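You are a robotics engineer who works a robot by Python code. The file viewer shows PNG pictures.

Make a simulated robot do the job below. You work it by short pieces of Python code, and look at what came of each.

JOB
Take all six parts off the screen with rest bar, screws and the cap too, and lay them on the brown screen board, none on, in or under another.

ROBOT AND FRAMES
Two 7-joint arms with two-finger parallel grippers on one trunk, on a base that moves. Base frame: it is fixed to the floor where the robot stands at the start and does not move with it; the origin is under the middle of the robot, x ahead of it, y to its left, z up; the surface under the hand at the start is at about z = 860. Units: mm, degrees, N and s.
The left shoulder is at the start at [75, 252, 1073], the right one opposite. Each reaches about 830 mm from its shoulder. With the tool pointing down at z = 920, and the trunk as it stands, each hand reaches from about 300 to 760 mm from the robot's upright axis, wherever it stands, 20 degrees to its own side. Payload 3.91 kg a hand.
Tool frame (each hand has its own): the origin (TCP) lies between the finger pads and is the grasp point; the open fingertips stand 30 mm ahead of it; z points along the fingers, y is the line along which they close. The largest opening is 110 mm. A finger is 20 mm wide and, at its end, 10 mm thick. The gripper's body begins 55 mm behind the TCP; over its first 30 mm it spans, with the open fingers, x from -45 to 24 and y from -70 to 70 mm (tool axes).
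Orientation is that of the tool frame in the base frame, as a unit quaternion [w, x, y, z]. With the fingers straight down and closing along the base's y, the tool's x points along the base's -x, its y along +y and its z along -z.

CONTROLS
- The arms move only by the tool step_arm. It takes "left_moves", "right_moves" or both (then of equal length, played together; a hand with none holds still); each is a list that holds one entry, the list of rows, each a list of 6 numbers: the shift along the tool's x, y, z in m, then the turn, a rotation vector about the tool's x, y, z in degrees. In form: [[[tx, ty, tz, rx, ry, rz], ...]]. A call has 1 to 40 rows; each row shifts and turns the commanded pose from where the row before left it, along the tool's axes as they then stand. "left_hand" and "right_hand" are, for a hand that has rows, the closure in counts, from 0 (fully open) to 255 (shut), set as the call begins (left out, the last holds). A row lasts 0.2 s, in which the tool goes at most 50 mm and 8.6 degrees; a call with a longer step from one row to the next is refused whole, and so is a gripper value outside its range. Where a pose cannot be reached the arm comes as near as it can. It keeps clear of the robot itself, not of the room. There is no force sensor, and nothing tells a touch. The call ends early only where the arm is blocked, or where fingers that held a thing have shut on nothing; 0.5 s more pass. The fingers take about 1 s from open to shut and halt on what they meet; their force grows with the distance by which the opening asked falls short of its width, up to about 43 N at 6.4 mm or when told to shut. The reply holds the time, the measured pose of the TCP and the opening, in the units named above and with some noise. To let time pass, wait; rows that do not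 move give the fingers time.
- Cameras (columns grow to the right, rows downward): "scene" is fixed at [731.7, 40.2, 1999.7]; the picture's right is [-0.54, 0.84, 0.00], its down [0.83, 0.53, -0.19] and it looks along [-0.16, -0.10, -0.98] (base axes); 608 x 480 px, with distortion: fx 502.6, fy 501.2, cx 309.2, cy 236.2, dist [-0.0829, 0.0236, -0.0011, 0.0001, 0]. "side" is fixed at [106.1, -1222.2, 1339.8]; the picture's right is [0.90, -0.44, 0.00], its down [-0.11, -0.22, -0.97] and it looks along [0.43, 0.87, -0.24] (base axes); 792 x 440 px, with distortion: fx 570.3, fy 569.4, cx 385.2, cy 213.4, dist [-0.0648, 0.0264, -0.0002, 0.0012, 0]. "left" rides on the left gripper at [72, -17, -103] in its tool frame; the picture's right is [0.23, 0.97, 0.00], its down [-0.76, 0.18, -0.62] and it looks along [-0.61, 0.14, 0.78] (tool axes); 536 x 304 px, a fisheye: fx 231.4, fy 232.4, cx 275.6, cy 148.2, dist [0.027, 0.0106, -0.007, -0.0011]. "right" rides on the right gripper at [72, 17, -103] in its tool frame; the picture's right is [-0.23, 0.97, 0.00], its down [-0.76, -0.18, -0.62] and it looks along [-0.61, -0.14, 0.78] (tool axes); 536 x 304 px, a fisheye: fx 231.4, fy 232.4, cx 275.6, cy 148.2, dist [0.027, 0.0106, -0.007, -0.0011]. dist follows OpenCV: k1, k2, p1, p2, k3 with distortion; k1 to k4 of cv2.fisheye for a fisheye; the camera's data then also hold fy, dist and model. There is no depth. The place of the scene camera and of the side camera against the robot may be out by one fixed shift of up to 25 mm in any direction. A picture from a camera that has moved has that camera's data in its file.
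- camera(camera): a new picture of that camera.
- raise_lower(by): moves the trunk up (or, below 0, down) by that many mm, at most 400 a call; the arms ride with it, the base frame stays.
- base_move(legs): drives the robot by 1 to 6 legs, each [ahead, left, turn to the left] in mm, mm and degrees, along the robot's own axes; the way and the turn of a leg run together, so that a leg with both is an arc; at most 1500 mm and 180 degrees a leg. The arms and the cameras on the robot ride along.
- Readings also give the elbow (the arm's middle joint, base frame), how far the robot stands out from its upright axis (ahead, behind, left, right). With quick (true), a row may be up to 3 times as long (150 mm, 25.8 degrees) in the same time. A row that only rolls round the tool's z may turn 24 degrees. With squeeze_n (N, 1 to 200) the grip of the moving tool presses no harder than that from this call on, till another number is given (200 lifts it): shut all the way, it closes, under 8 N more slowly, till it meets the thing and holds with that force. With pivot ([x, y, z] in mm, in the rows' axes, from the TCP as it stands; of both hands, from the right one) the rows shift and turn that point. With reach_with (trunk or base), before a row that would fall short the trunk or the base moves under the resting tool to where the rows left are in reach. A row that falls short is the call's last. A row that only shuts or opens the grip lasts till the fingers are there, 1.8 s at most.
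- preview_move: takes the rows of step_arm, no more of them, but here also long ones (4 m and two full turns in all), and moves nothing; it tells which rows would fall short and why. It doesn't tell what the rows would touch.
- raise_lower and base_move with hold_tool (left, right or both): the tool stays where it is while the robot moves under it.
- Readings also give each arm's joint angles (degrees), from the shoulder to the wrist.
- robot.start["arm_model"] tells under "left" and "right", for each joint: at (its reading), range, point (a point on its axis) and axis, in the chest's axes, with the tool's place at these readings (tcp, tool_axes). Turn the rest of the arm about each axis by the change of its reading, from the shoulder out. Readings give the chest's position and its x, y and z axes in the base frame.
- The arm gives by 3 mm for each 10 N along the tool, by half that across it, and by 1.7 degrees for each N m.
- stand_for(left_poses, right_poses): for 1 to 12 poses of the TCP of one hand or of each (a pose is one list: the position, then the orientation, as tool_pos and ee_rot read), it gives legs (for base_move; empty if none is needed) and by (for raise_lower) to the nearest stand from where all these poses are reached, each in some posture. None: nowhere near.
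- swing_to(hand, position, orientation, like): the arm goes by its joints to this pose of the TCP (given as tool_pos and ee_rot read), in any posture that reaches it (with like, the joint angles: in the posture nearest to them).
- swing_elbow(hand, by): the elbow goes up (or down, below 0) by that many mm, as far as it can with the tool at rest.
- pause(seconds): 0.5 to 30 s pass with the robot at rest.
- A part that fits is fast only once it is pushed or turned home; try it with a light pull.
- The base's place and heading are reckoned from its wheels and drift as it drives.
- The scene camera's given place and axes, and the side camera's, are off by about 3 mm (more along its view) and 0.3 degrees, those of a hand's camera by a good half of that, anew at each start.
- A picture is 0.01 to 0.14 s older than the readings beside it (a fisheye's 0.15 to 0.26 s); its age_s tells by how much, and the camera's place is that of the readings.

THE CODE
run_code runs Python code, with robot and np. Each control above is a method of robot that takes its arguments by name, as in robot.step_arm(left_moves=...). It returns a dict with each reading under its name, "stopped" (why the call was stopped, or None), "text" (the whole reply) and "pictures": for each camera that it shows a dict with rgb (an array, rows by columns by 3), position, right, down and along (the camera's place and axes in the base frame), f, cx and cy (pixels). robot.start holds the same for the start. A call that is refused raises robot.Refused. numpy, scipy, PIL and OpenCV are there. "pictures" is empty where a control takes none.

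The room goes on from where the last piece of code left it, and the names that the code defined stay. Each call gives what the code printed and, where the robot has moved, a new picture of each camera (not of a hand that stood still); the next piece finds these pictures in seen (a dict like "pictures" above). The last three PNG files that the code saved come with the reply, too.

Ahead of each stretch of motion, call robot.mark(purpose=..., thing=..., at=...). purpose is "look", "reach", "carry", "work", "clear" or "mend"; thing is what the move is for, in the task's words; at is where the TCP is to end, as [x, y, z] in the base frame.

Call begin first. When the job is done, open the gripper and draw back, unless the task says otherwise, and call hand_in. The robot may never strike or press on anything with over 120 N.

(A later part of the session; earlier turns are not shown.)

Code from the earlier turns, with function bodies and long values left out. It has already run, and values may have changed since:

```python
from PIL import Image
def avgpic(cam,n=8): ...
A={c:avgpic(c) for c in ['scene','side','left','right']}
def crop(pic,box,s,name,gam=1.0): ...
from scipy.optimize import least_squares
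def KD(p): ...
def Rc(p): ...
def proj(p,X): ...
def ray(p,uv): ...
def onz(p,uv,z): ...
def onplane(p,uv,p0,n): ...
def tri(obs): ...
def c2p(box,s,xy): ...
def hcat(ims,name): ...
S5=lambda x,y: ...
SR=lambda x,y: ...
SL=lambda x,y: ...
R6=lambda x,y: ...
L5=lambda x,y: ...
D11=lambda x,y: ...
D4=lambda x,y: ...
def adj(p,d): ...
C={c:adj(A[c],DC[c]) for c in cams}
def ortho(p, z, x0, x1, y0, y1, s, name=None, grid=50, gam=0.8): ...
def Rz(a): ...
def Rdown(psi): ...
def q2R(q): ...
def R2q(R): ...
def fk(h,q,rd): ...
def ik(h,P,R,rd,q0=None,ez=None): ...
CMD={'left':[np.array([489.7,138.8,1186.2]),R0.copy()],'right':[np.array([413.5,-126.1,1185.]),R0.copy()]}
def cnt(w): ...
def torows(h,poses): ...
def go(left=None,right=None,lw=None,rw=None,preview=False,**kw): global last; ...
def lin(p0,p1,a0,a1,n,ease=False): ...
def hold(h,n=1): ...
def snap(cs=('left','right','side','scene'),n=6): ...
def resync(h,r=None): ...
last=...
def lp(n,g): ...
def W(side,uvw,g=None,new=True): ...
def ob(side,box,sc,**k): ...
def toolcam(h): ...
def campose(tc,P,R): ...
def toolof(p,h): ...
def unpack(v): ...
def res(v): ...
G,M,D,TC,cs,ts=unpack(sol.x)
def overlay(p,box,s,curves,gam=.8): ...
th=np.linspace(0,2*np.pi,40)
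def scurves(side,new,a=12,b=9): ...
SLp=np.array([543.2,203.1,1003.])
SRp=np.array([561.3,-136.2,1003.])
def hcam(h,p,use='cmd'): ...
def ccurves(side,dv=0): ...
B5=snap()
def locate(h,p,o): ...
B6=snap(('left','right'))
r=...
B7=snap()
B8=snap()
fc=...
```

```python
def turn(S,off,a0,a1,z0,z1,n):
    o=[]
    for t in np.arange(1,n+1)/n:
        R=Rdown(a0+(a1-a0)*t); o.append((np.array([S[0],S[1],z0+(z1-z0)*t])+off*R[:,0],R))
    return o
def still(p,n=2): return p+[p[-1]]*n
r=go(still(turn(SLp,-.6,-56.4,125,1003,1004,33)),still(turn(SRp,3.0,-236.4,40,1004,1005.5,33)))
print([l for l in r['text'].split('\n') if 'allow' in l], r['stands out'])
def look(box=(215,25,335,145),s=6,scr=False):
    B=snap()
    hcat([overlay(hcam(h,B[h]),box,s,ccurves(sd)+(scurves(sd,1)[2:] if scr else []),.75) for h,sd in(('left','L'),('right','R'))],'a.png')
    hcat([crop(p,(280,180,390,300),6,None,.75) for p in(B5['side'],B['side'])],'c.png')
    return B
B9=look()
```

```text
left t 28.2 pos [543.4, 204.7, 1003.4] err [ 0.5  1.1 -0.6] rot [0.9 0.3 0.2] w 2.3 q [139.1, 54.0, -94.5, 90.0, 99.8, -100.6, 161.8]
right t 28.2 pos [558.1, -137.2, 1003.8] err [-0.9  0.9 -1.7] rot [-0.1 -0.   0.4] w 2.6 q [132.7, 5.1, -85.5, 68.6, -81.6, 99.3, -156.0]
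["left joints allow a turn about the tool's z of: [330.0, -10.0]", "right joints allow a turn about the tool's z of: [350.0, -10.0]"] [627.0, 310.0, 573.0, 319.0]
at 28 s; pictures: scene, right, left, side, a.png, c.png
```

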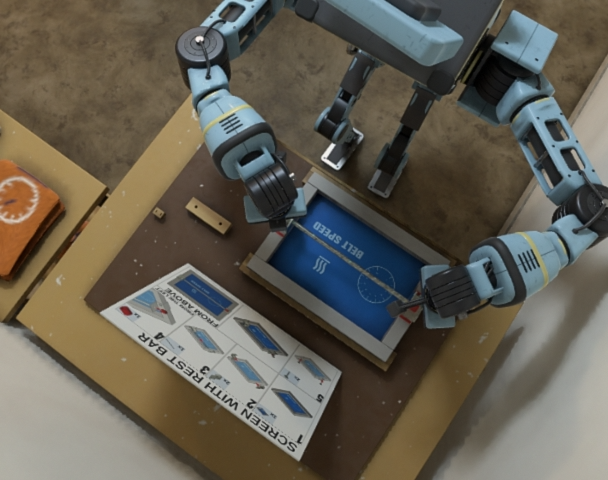

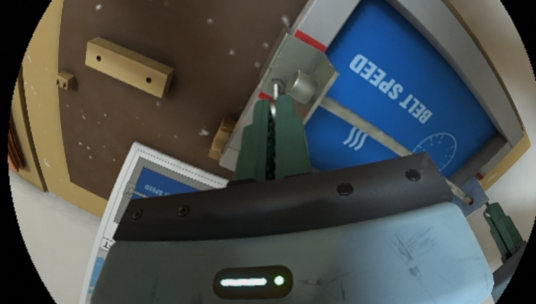

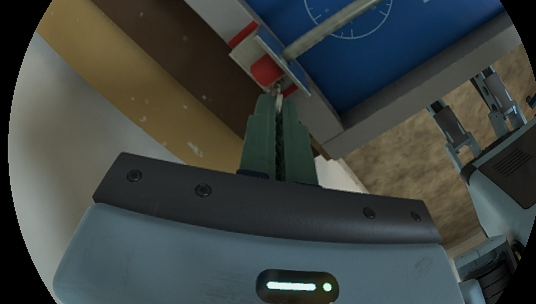

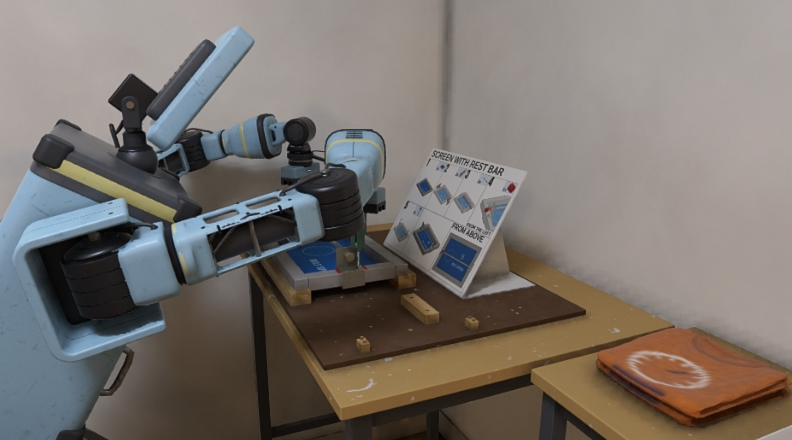

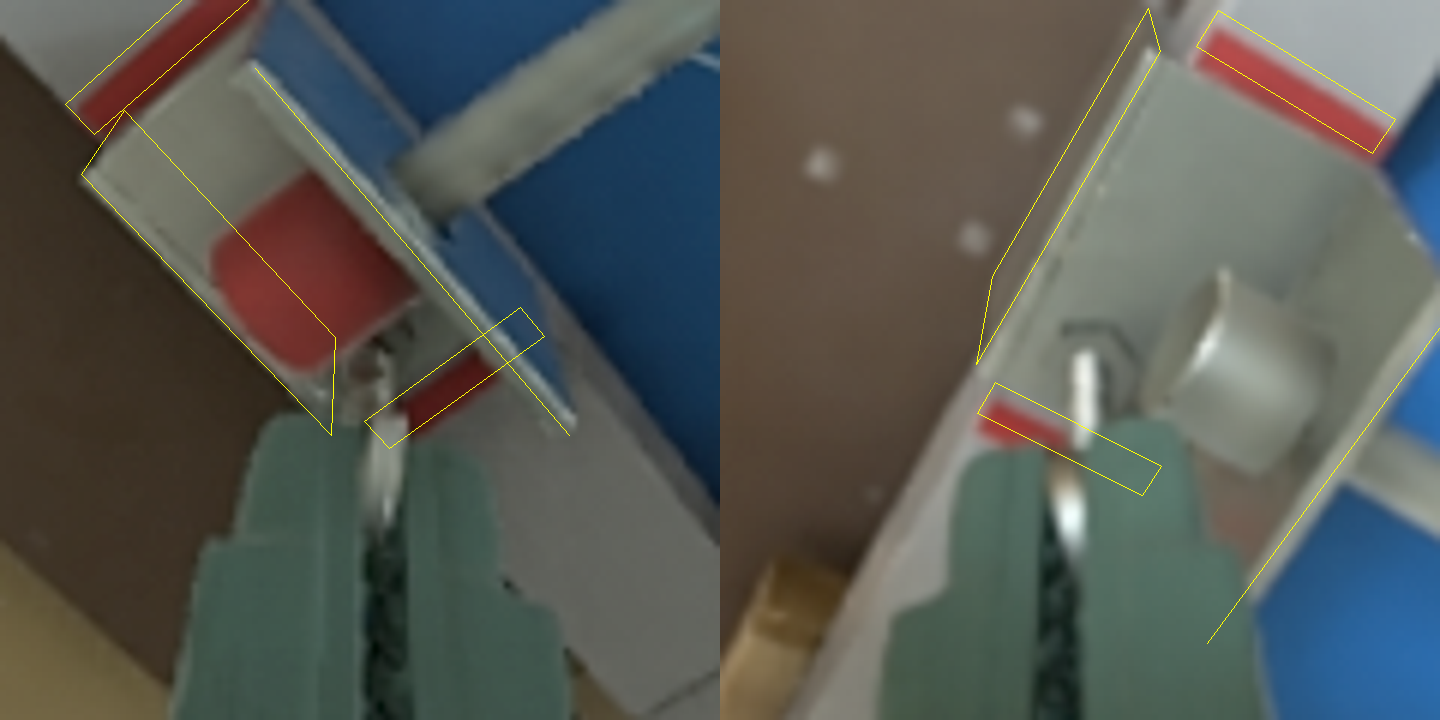

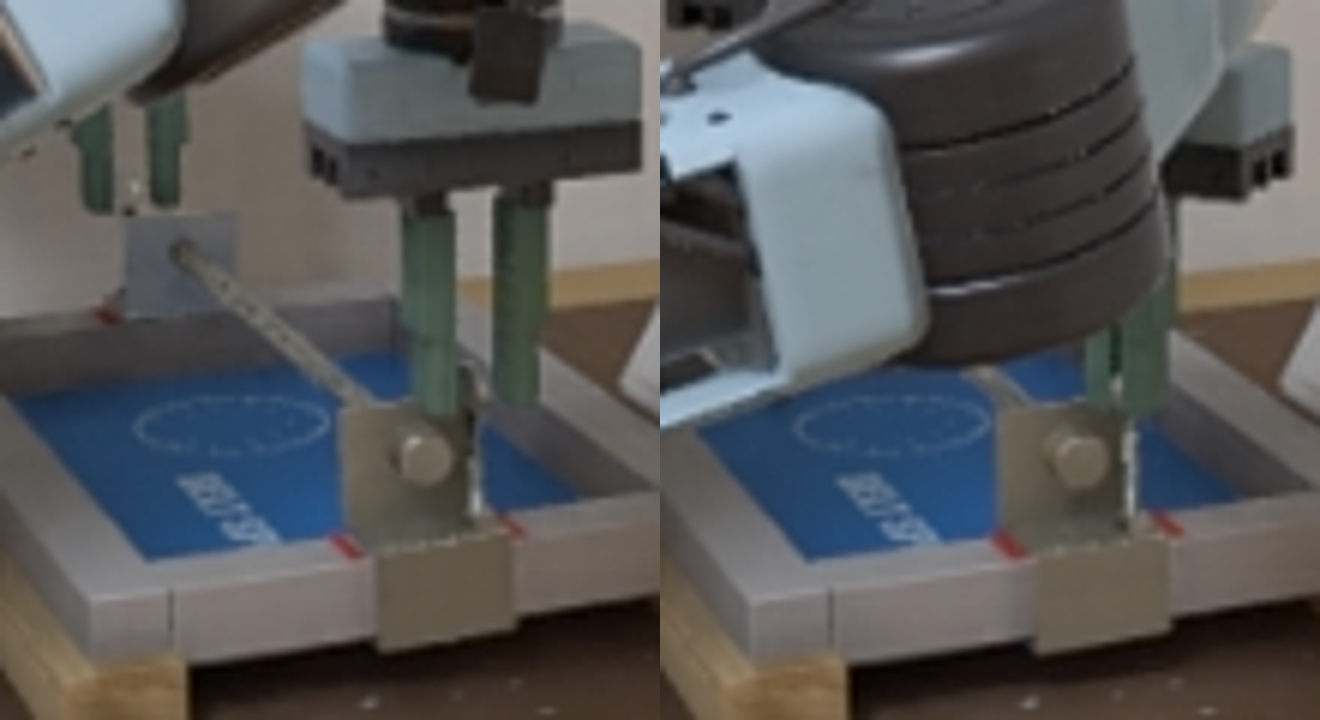

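```python
def up(h,dz,n=1): return [(CMD[h][0]+[0,0,dz*(i+1)/n],CMD[h][1]) for i in range(n)]
r=go(still(up('left',3.5,2)),still(up('right',3.5,2)))
B10=look()
from scipy.ndimage import map_coordinates,gaussian_filter
def regpts(side):
    # patches: red marks on the frame top, print on the mesh, board
    u,v=np.meshgrid(np.r_[np.arange(-40,-26.5,.7),np.arange(27,40,.7)],np.arange(-30,0,.7))
    fr=W(side,np.stack([u.ravel(),v.ravel(),0*u.ravel()],1))
    u,v=np.meshgrid(np.arange(-130,130,1.5),np.arange(45,200,1.5))
    bd=W(side,np.stack([u.ravel(),v.ravel(),0*u.ravel()-55],1))
    return fr,bd
def reg(h,p0,p1,X):
    c0=hcam(h,p0); g=[gaussian_filter(p['rgb'].astype(float),(.7,.7,0)) for p in(p0,p1)]
    u0=proj(c0,X); ok=(u0[:,1]>4)&(u0[:,1]<145)&(u0[:,0]>60)&(u0[:,0]<480)&~((abs(u0[:,0]-276)<42)&(u0[:,1]>88))
    X=X[ok];u0=u0[ok]
    if len(X)<50: return None
    sm=lambda G_,u:np.stack([map_coordinates(G_[...,k],[u[:,1],u[:,0]],order=1) for k in range(3)],1)
    I0=sm(g[0],u0)
    def f(d):
        I1=sm(g[1],proj(campose(TC[h],p0['cmd'][0]+d[:3],p1['cmd'][1]),X)); return np.r_[(I1*(1+d[3]/50)-I0).ravel()/5,d[:2]*2]
    return least_squares(f,np.zeros(4)+1e-2,diff_step=None,loss='soft_l1').x[:3]
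for h,s in(('left','L'),('right','R')): print(h,[reg(h,B9[h],B10[h],X) for X in regpts(s)], fk(h,last[h+'_joint angles'],last)[0]-fk(h,B9[h]['rd'][h+'_joint angles'],B9[h]['rd'])[0])
```

```text
left t 29.1 pos [544.5, 203.5, 1005.0] err [ 1.6 -0.1 -2.5] rot [0.8 0.2 0.2] w 2.3 q [139.2, 54.1, -94.3, 90.1, 100.0, -100.7, 161.8]
right t 29.1 pos [559.1, -137.6, 1004.9] err [ 0.1  0.5 -4.1] rot [-0.5  0.1  0.4] w 2.6 q [133.0, 4.9, -85.5, 68.4, -81.5, 99.7, -155.8]
left [array([ 0.3, -0. ,  0.6]), array([-0.1, -0.7,  1.9])] [-0.3 -0.8  0. ]
right [array([ 0.2, -0.6,  1.2]), array([ 1.4, -0.5,  2.1])] [-0.2 -0.3  0.6]
at 29 s; pictures: scene, side, a.png, c.png
```

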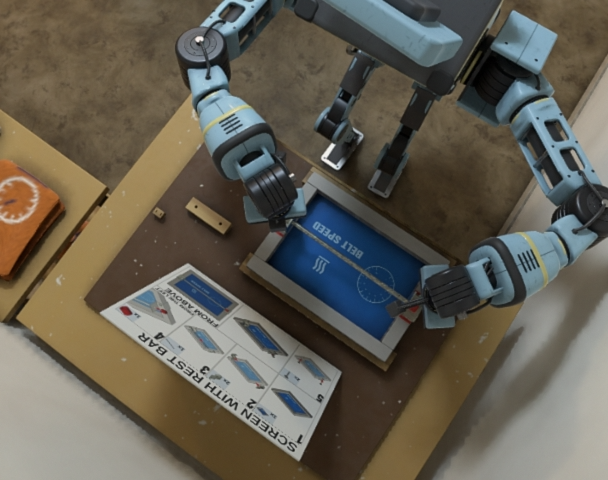

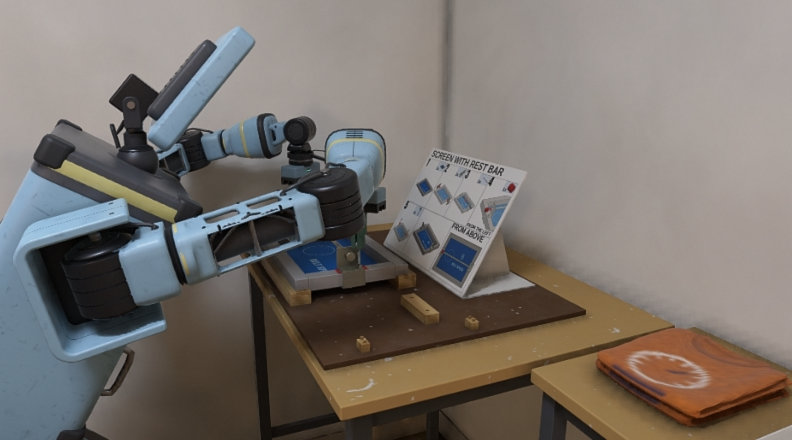

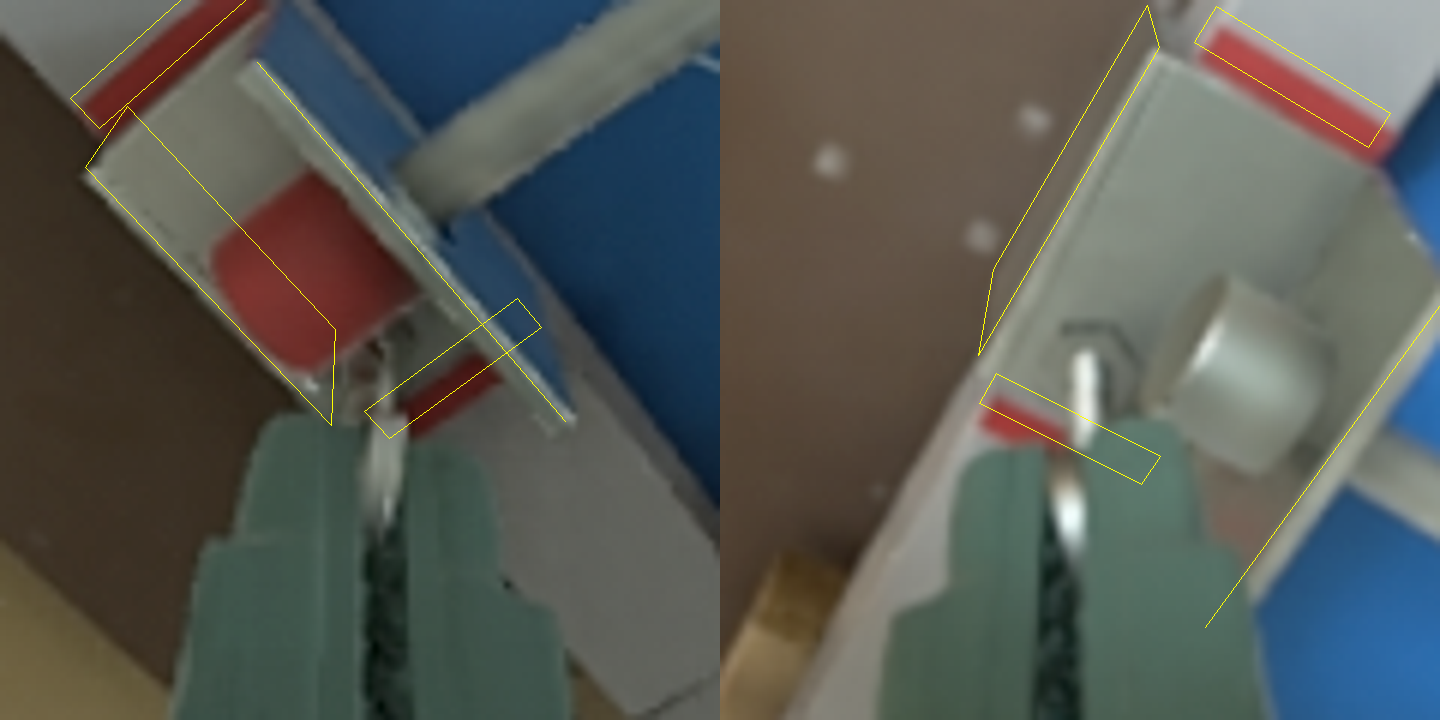

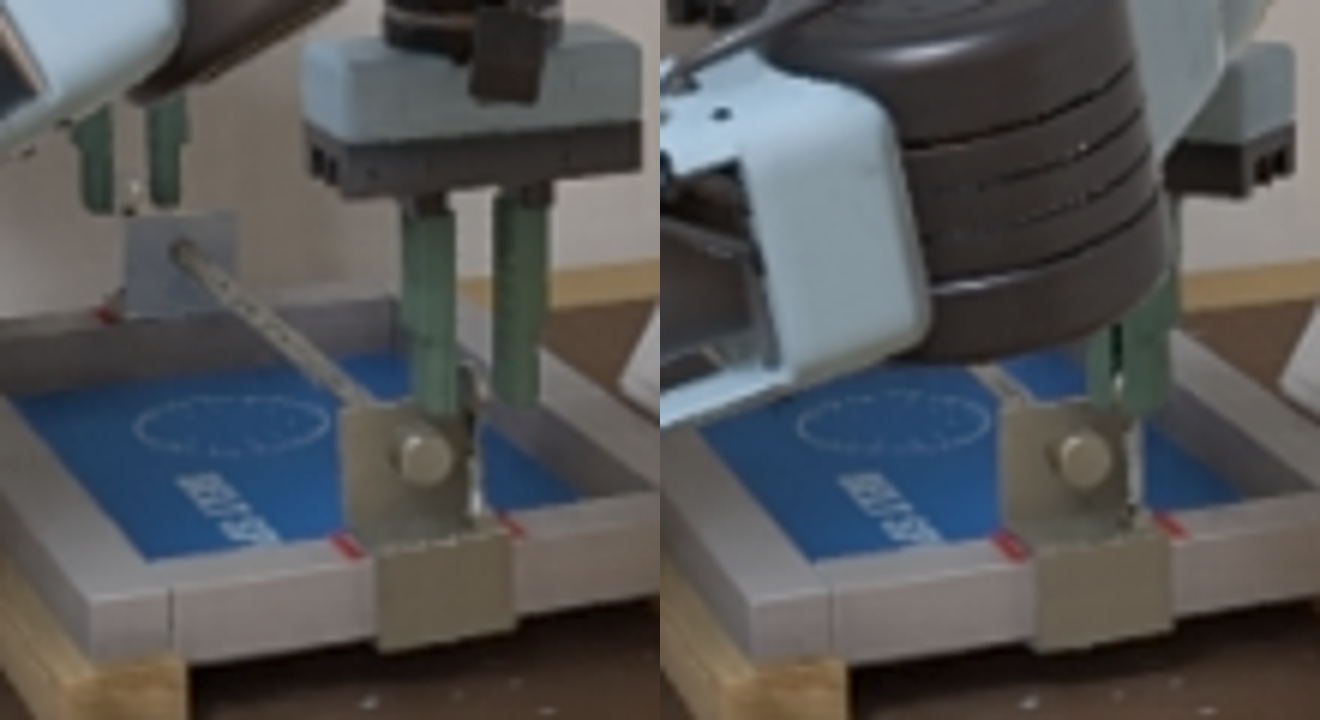

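```python
r=go(up('left',-4),up('right',-4.5))
def roll(P,a0,a1,n=8): return [(np.array(P,float),Rdown(a0+(a1-a0)*(i+1)/n)) for i in range(n)]
SLp=np.array([543.6,203.1,1003.5]); SRp=np.array([562,-136.0,1003.8])
r=go(hold('left')+[(SLp,Rdown(125))]+still(roll(SLp,125,-55),1),hold('right')+[(SRp,Rdown(40))]+still(roll(SRp,40,-140),1),lw=36,rw=36)
def headc(h,dz=24,off=(0,0),a=12.5,b=9.5):
    return [np.stack([off[0]+a*np.cos(th),np.full(40,off[1]+t),dz+b*np.sin(th)],1) for t in(-2,2)]+[np.array([[off[0],off[1],dz],[off[0],off[1],dz+50]]),np.stack([off[0]+5.8*np.cos(th),off[1]+5.8*np.sin(th),np.full(40,dz+50)],1)]
def tcam(h,p): q=dict(TC[h]); q['rgb']=p['rgb']; return q
B11=look(scr=True)
hcat([overlay(tcam(h,B11[h]),(245,60,315,145),10,headc(h),.75) for h in('left','right')],'b.png')
```

```text
left t 29.6 pos [545.0, 205.1, 1004.4] err [2.1 1.5 0.9] rot [0.7 0.1 0.2] w 2.3 q [138.9, 54.1, -94.3, 90.1, 99.8, -100.4, 161.7]
right t 29.6 pos [558.6, -137.4, 1003.9] err [-0.4  0.7 -0.6] rot [-0.5 -0.   0.2] w 2.6 q [132.8, 4.8, -85.6, 68.4, -81.7, 99.5, -155.8]
left t 32.7 pos [544.9, 201.9, 1003.3] err [ 1.3 -1.2 -0.2] rot [0.1 0.2 0.1] w 35.4 q [134.6, 54.3, -88.2, 90.4, 97.9, -102.5, -17.6]
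right t 32.7 pos [561.5, -134.9, 1001.3] err [-0.5  1.1 -2.5] rot [0.1 0.3 0.1] w 35.6 q [139.1, 4.4, -96.6, 67.4, -71.6, 92.2, 22.1]
at 33 s; pictures: scene, right, left, side, a.png, c.png, b.png
```

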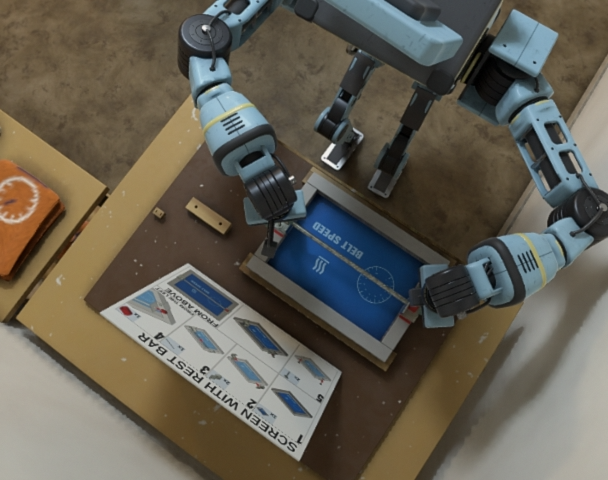

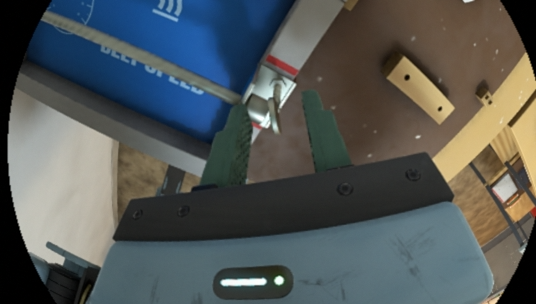

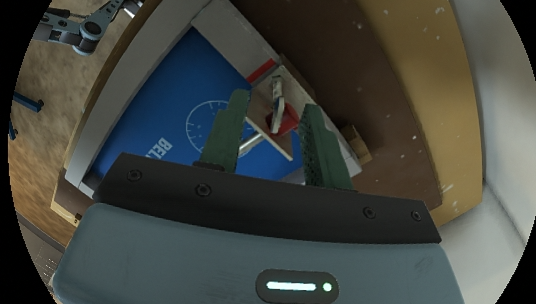

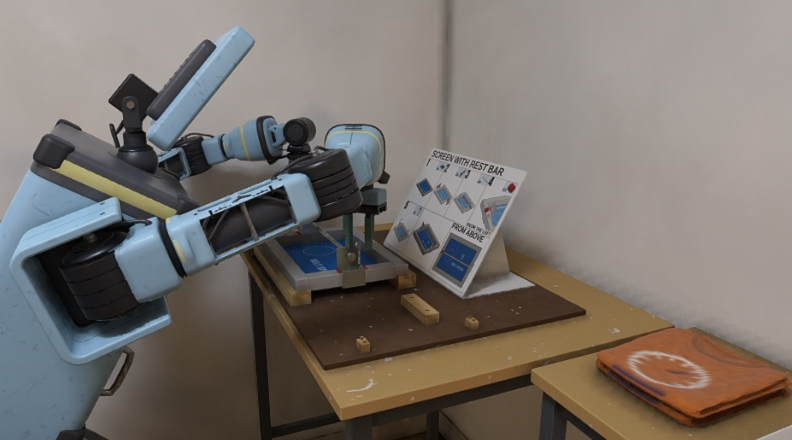

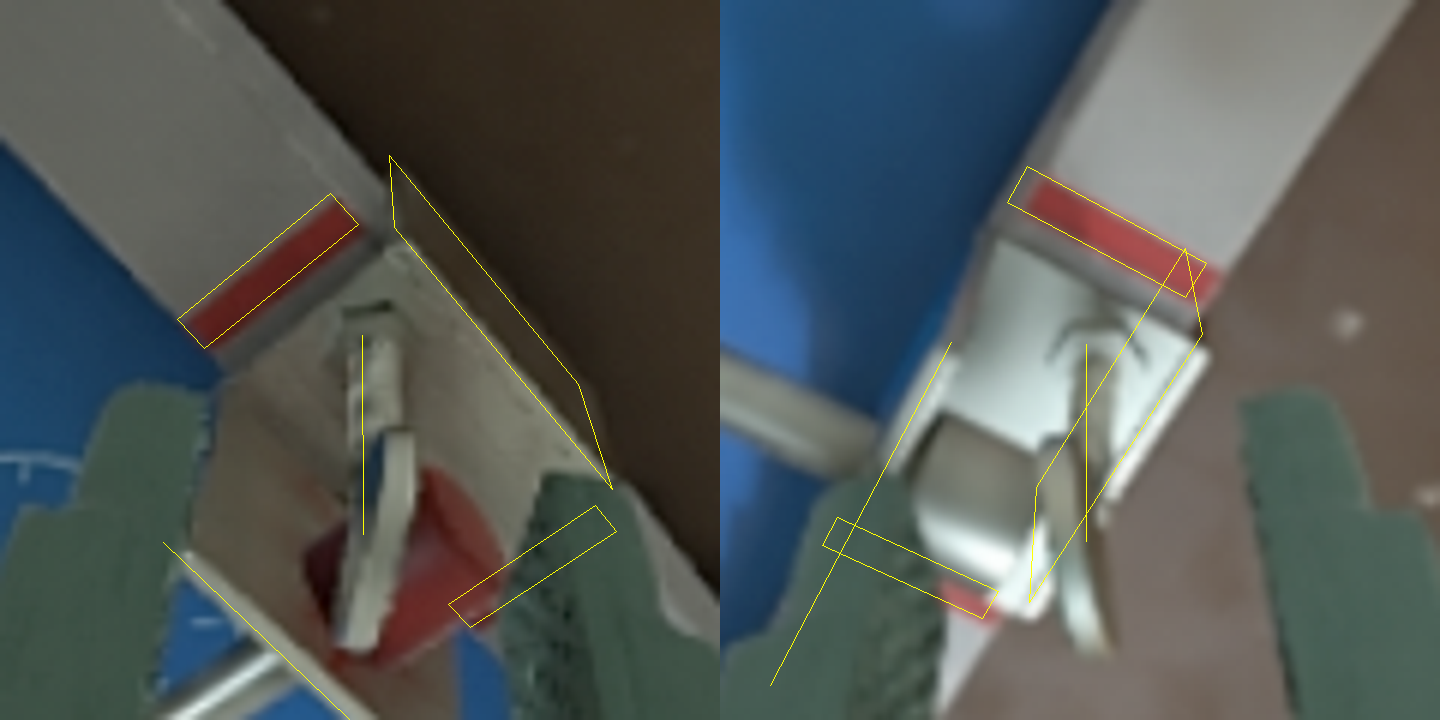

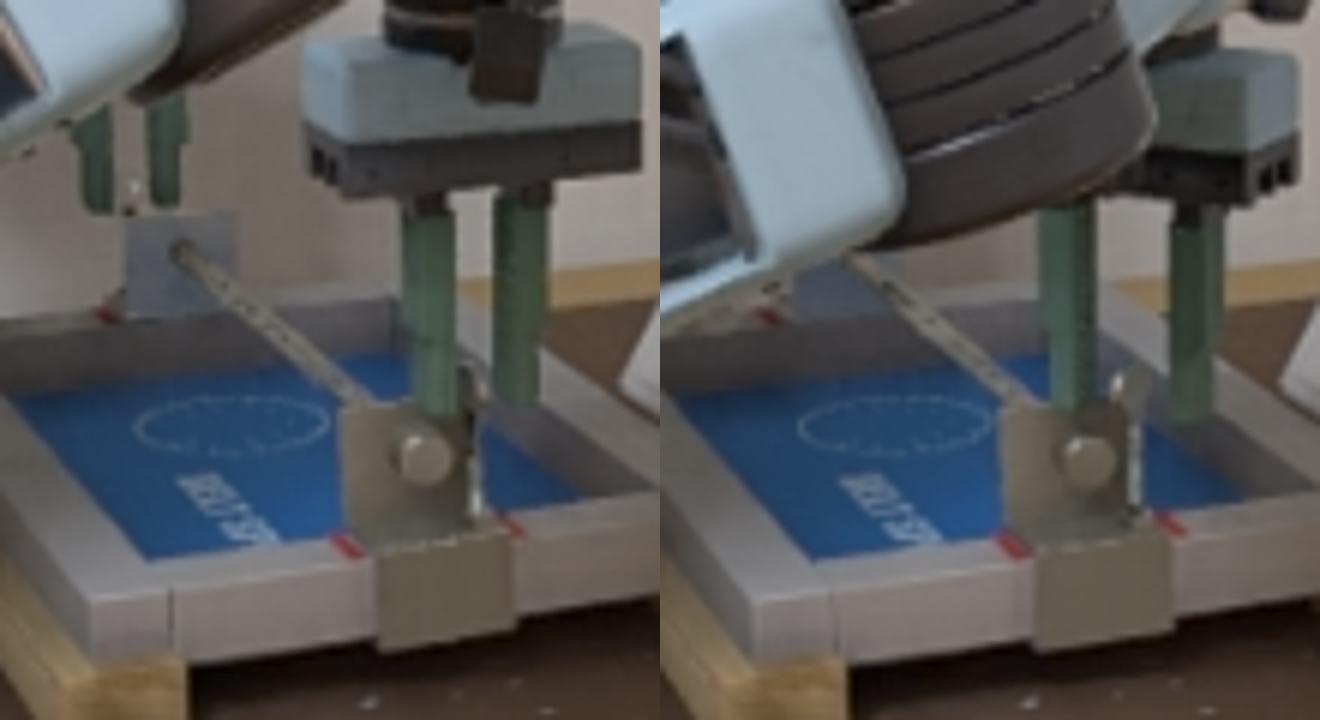

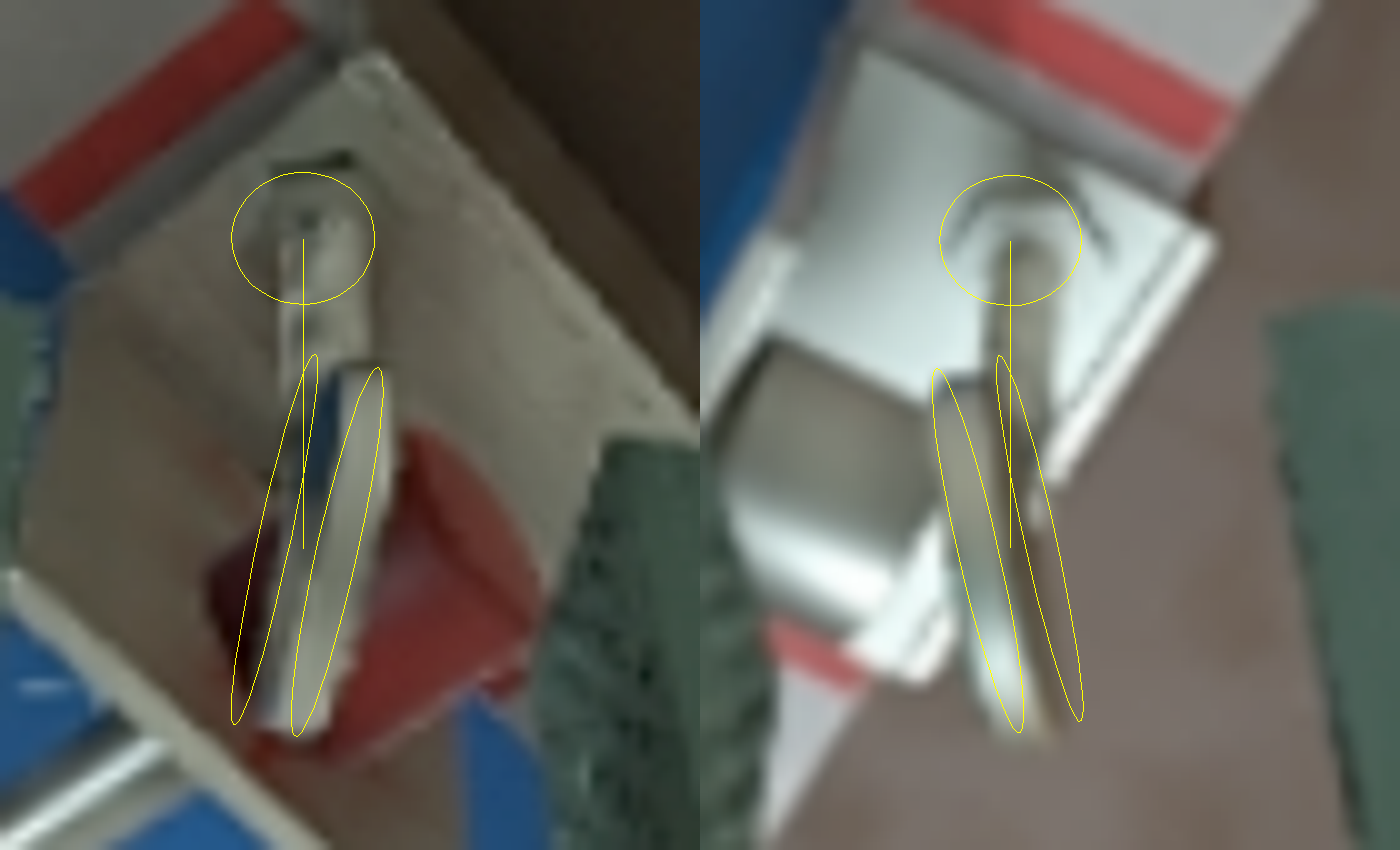

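```python
SLp=SLp+1.0*Rdown(-55)[:,1]; SRp=SRp+[0,0,1.0]
def stroke(hands=('left','right'),lift=2.5):
    global Bc
    S={'left':(SLp,-55),'right':(SRp,-140)}; kw={h[0]+'w':0 for h in hands}
    r=go(**{h:[(S[h][0],Rdown(S[h][1]))]*3 for h in hands},**kw)
    Bc=snap(hands,4)
    assert all(1<r[h+'_gripper_width']<6 for h in hands)
    r=go(**{h:still(roll(S[h][0],S[h][1],S[h][1]+172)+[(S[h][0]+[0,0,lift],Rdown(S[h][1]+180))],2) for h in hands})
    return r
def cmpnut(Bs,hands=('left','right')):
    rows=[np.hstack([np.array(overlay(tcam(h,B[h]),(250,60,305,115),8,headc(h)[2:],.75)) for B in Bs]) for h in hands]
    Image.fromarray(np.vstack(rows)).save('b.png')
r=stroke(); B12=look(); cmpnut([B10,Bc,B12])
```

```text
left t 33.4 pos [546.2, 201.6, 1001.5] err [ 1.8 -2.1 -2. ] rot [0.2 0.  0.1] w 2.8 q [134.6, 54.3, -88.2, 90.3, 97.7, -102.5, -17.9]
right t 33.4 pos [561.5, -135.1, 1001.2] err [-0.5  0.9 -3.6] rot [-0.1  0.2  0.1] w 3.7 q [139.1, 4.4, -96.6, 67.5, -71.7, 92.2, 22.2]
left t 35.7 pos [544.9, 203.0, 1002.7] err [ 0.5 -0.7 -3.3] rot [0.6 0.6 0.6] w 2.7 q [138.8, 54.1, -94.3, 90.0, 100.1, -100.5, 162.0]
right t 35.7 pos [562.1, -135.2, 1002.5] err [ 0.1  0.8 -4.8] rot [-0.6  0.5  0.6] w 3.6 q [132.8, 4.0, -85.8, 66.5, -81.5, 99.7, -157.1]
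at 36 s; pictures: scene, right, left, side, a.png, c.png, b.png
```

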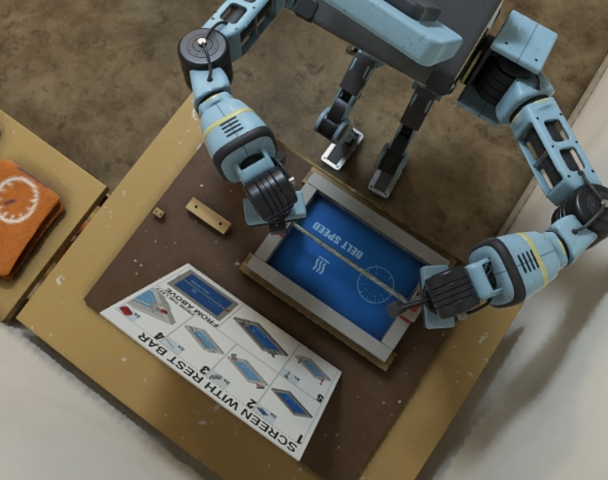

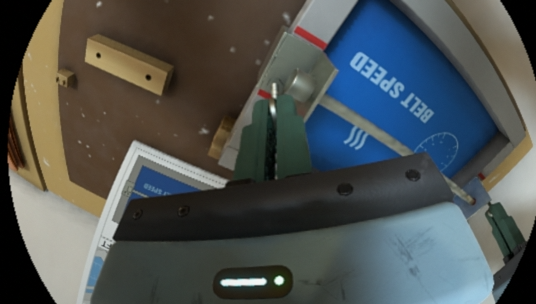

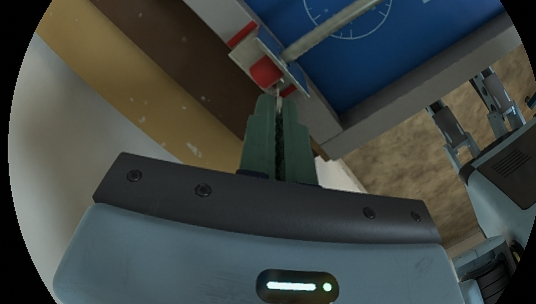

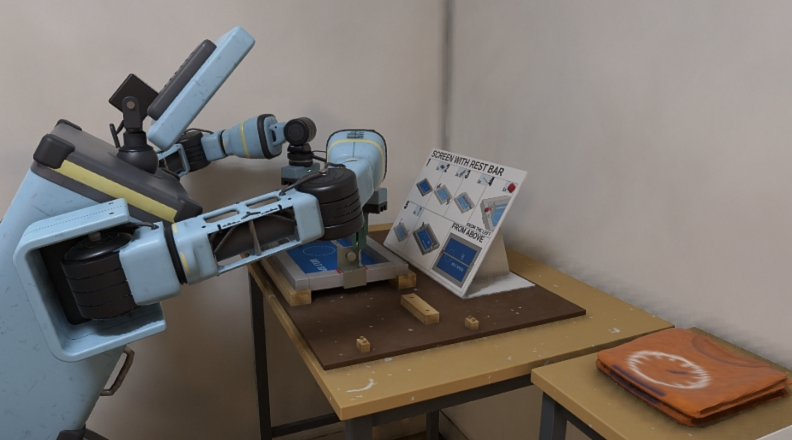

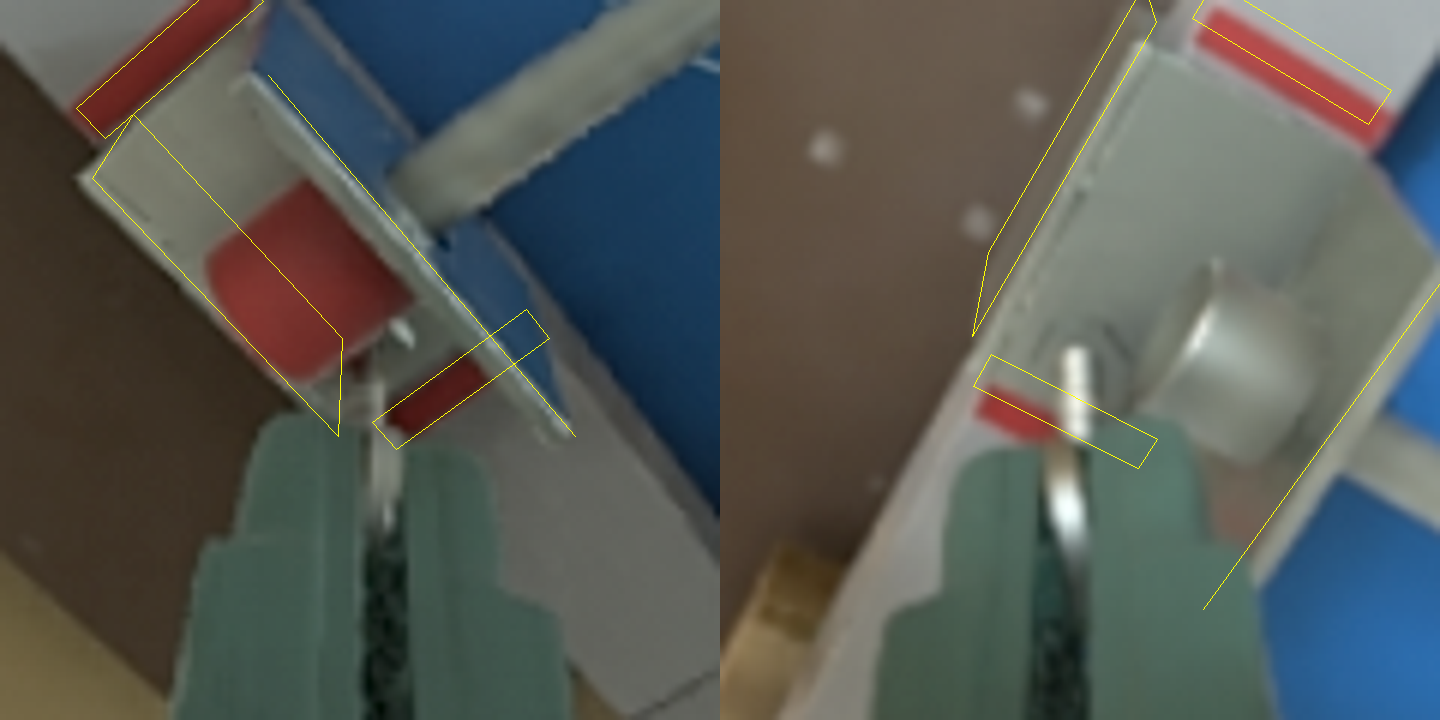

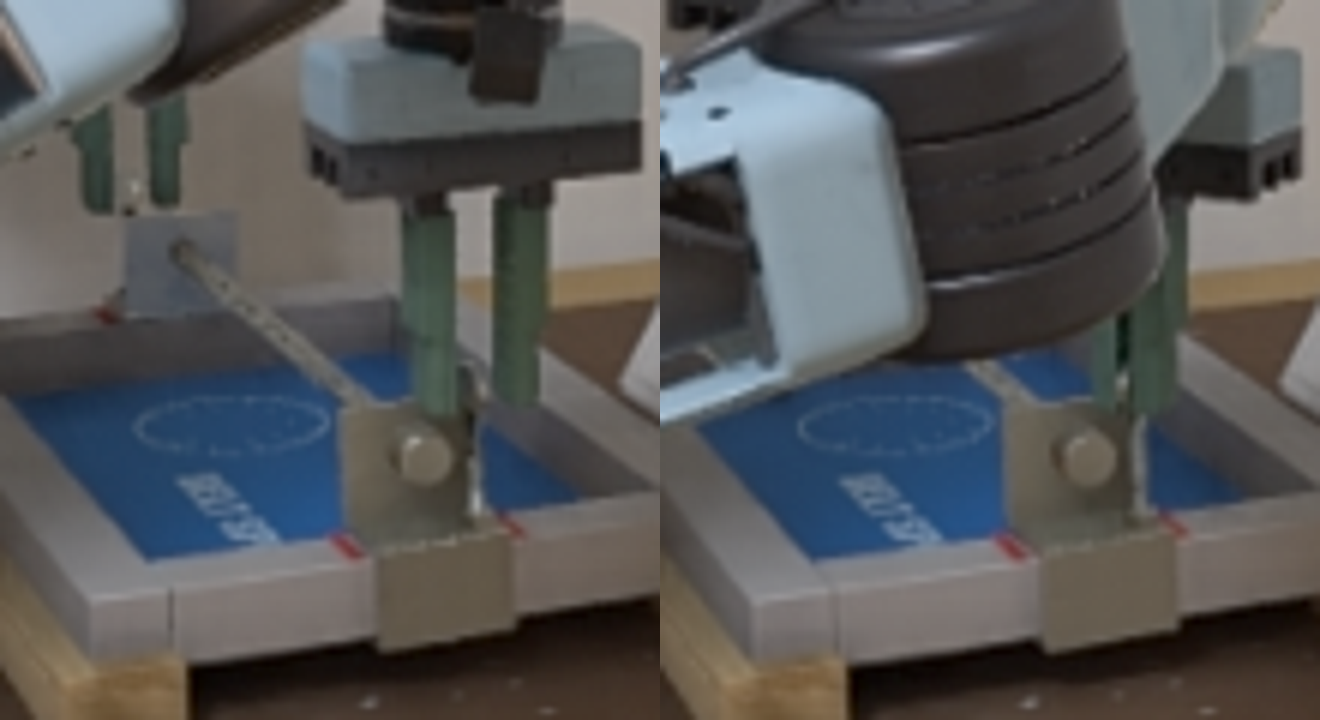

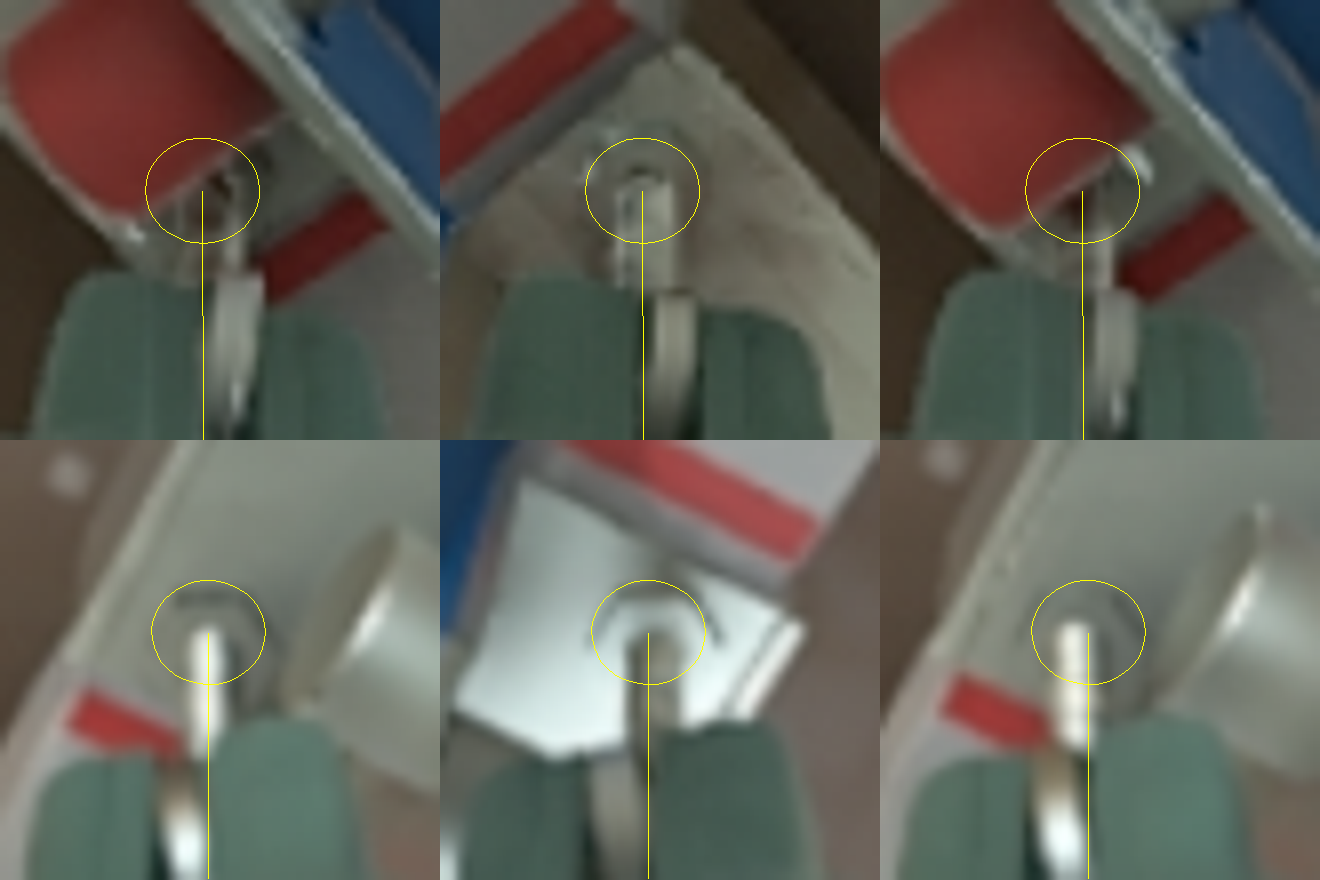

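```python
SLp=np.array([544.2,203.7,1005.]); SRp=np.array([561.8,-136.5,1006.5])
r=go(hold('left')+still(roll(CMD['left'][0],125,-47)+[(SLp,Rdown(-55))],1),hold('right')+still(roll(CMD['right'][0],40,-136)+[(SRp,Rdown(-144))],1),lw=38,rw=38)
B13=look(scr=True)
hcat([overlay(tcam(h,B13[h]),(245,60,315,145),10,headc(h),.75) for h in('left','right')],'b.png')
for h in('left','right'): print(fk(h,last[h+'_joint angles'],last)[0],toolof(B13[h],h)[0])
hcat([crop(p,(335,228,375,292),11,None,.75) for p in(A['side'],B11['side'],B13['side'])],'c.png')
```

```text
left t 38.6 pos [545.9, 202.5, 1004.1] err [ 1.7 -1.2 -0.9] rot [0.1 0.2 0.1] w 37.6 q [133.8, 54.2, -86.7, 89.9, 97.3, -103.4, -18.1]
right t 38.6 pos [560.7, -136.7, 1004.1] err [-1.1 -0.2 -2.4] rot [0.3 0.3 0.3] w 37.8 q [139.7, 4.5, -97.1, 67.5, -70.9, 91.9, 25.9]
[ 545.2  204.  1004.1] [ 544.7  203.5 1004.9]
[ 560.7 -136.3 1002.4] [ 561.  -136.3 1002.7]
at 39 s; pictures: scene, right, left, side, a.png, b.png, c.png
```

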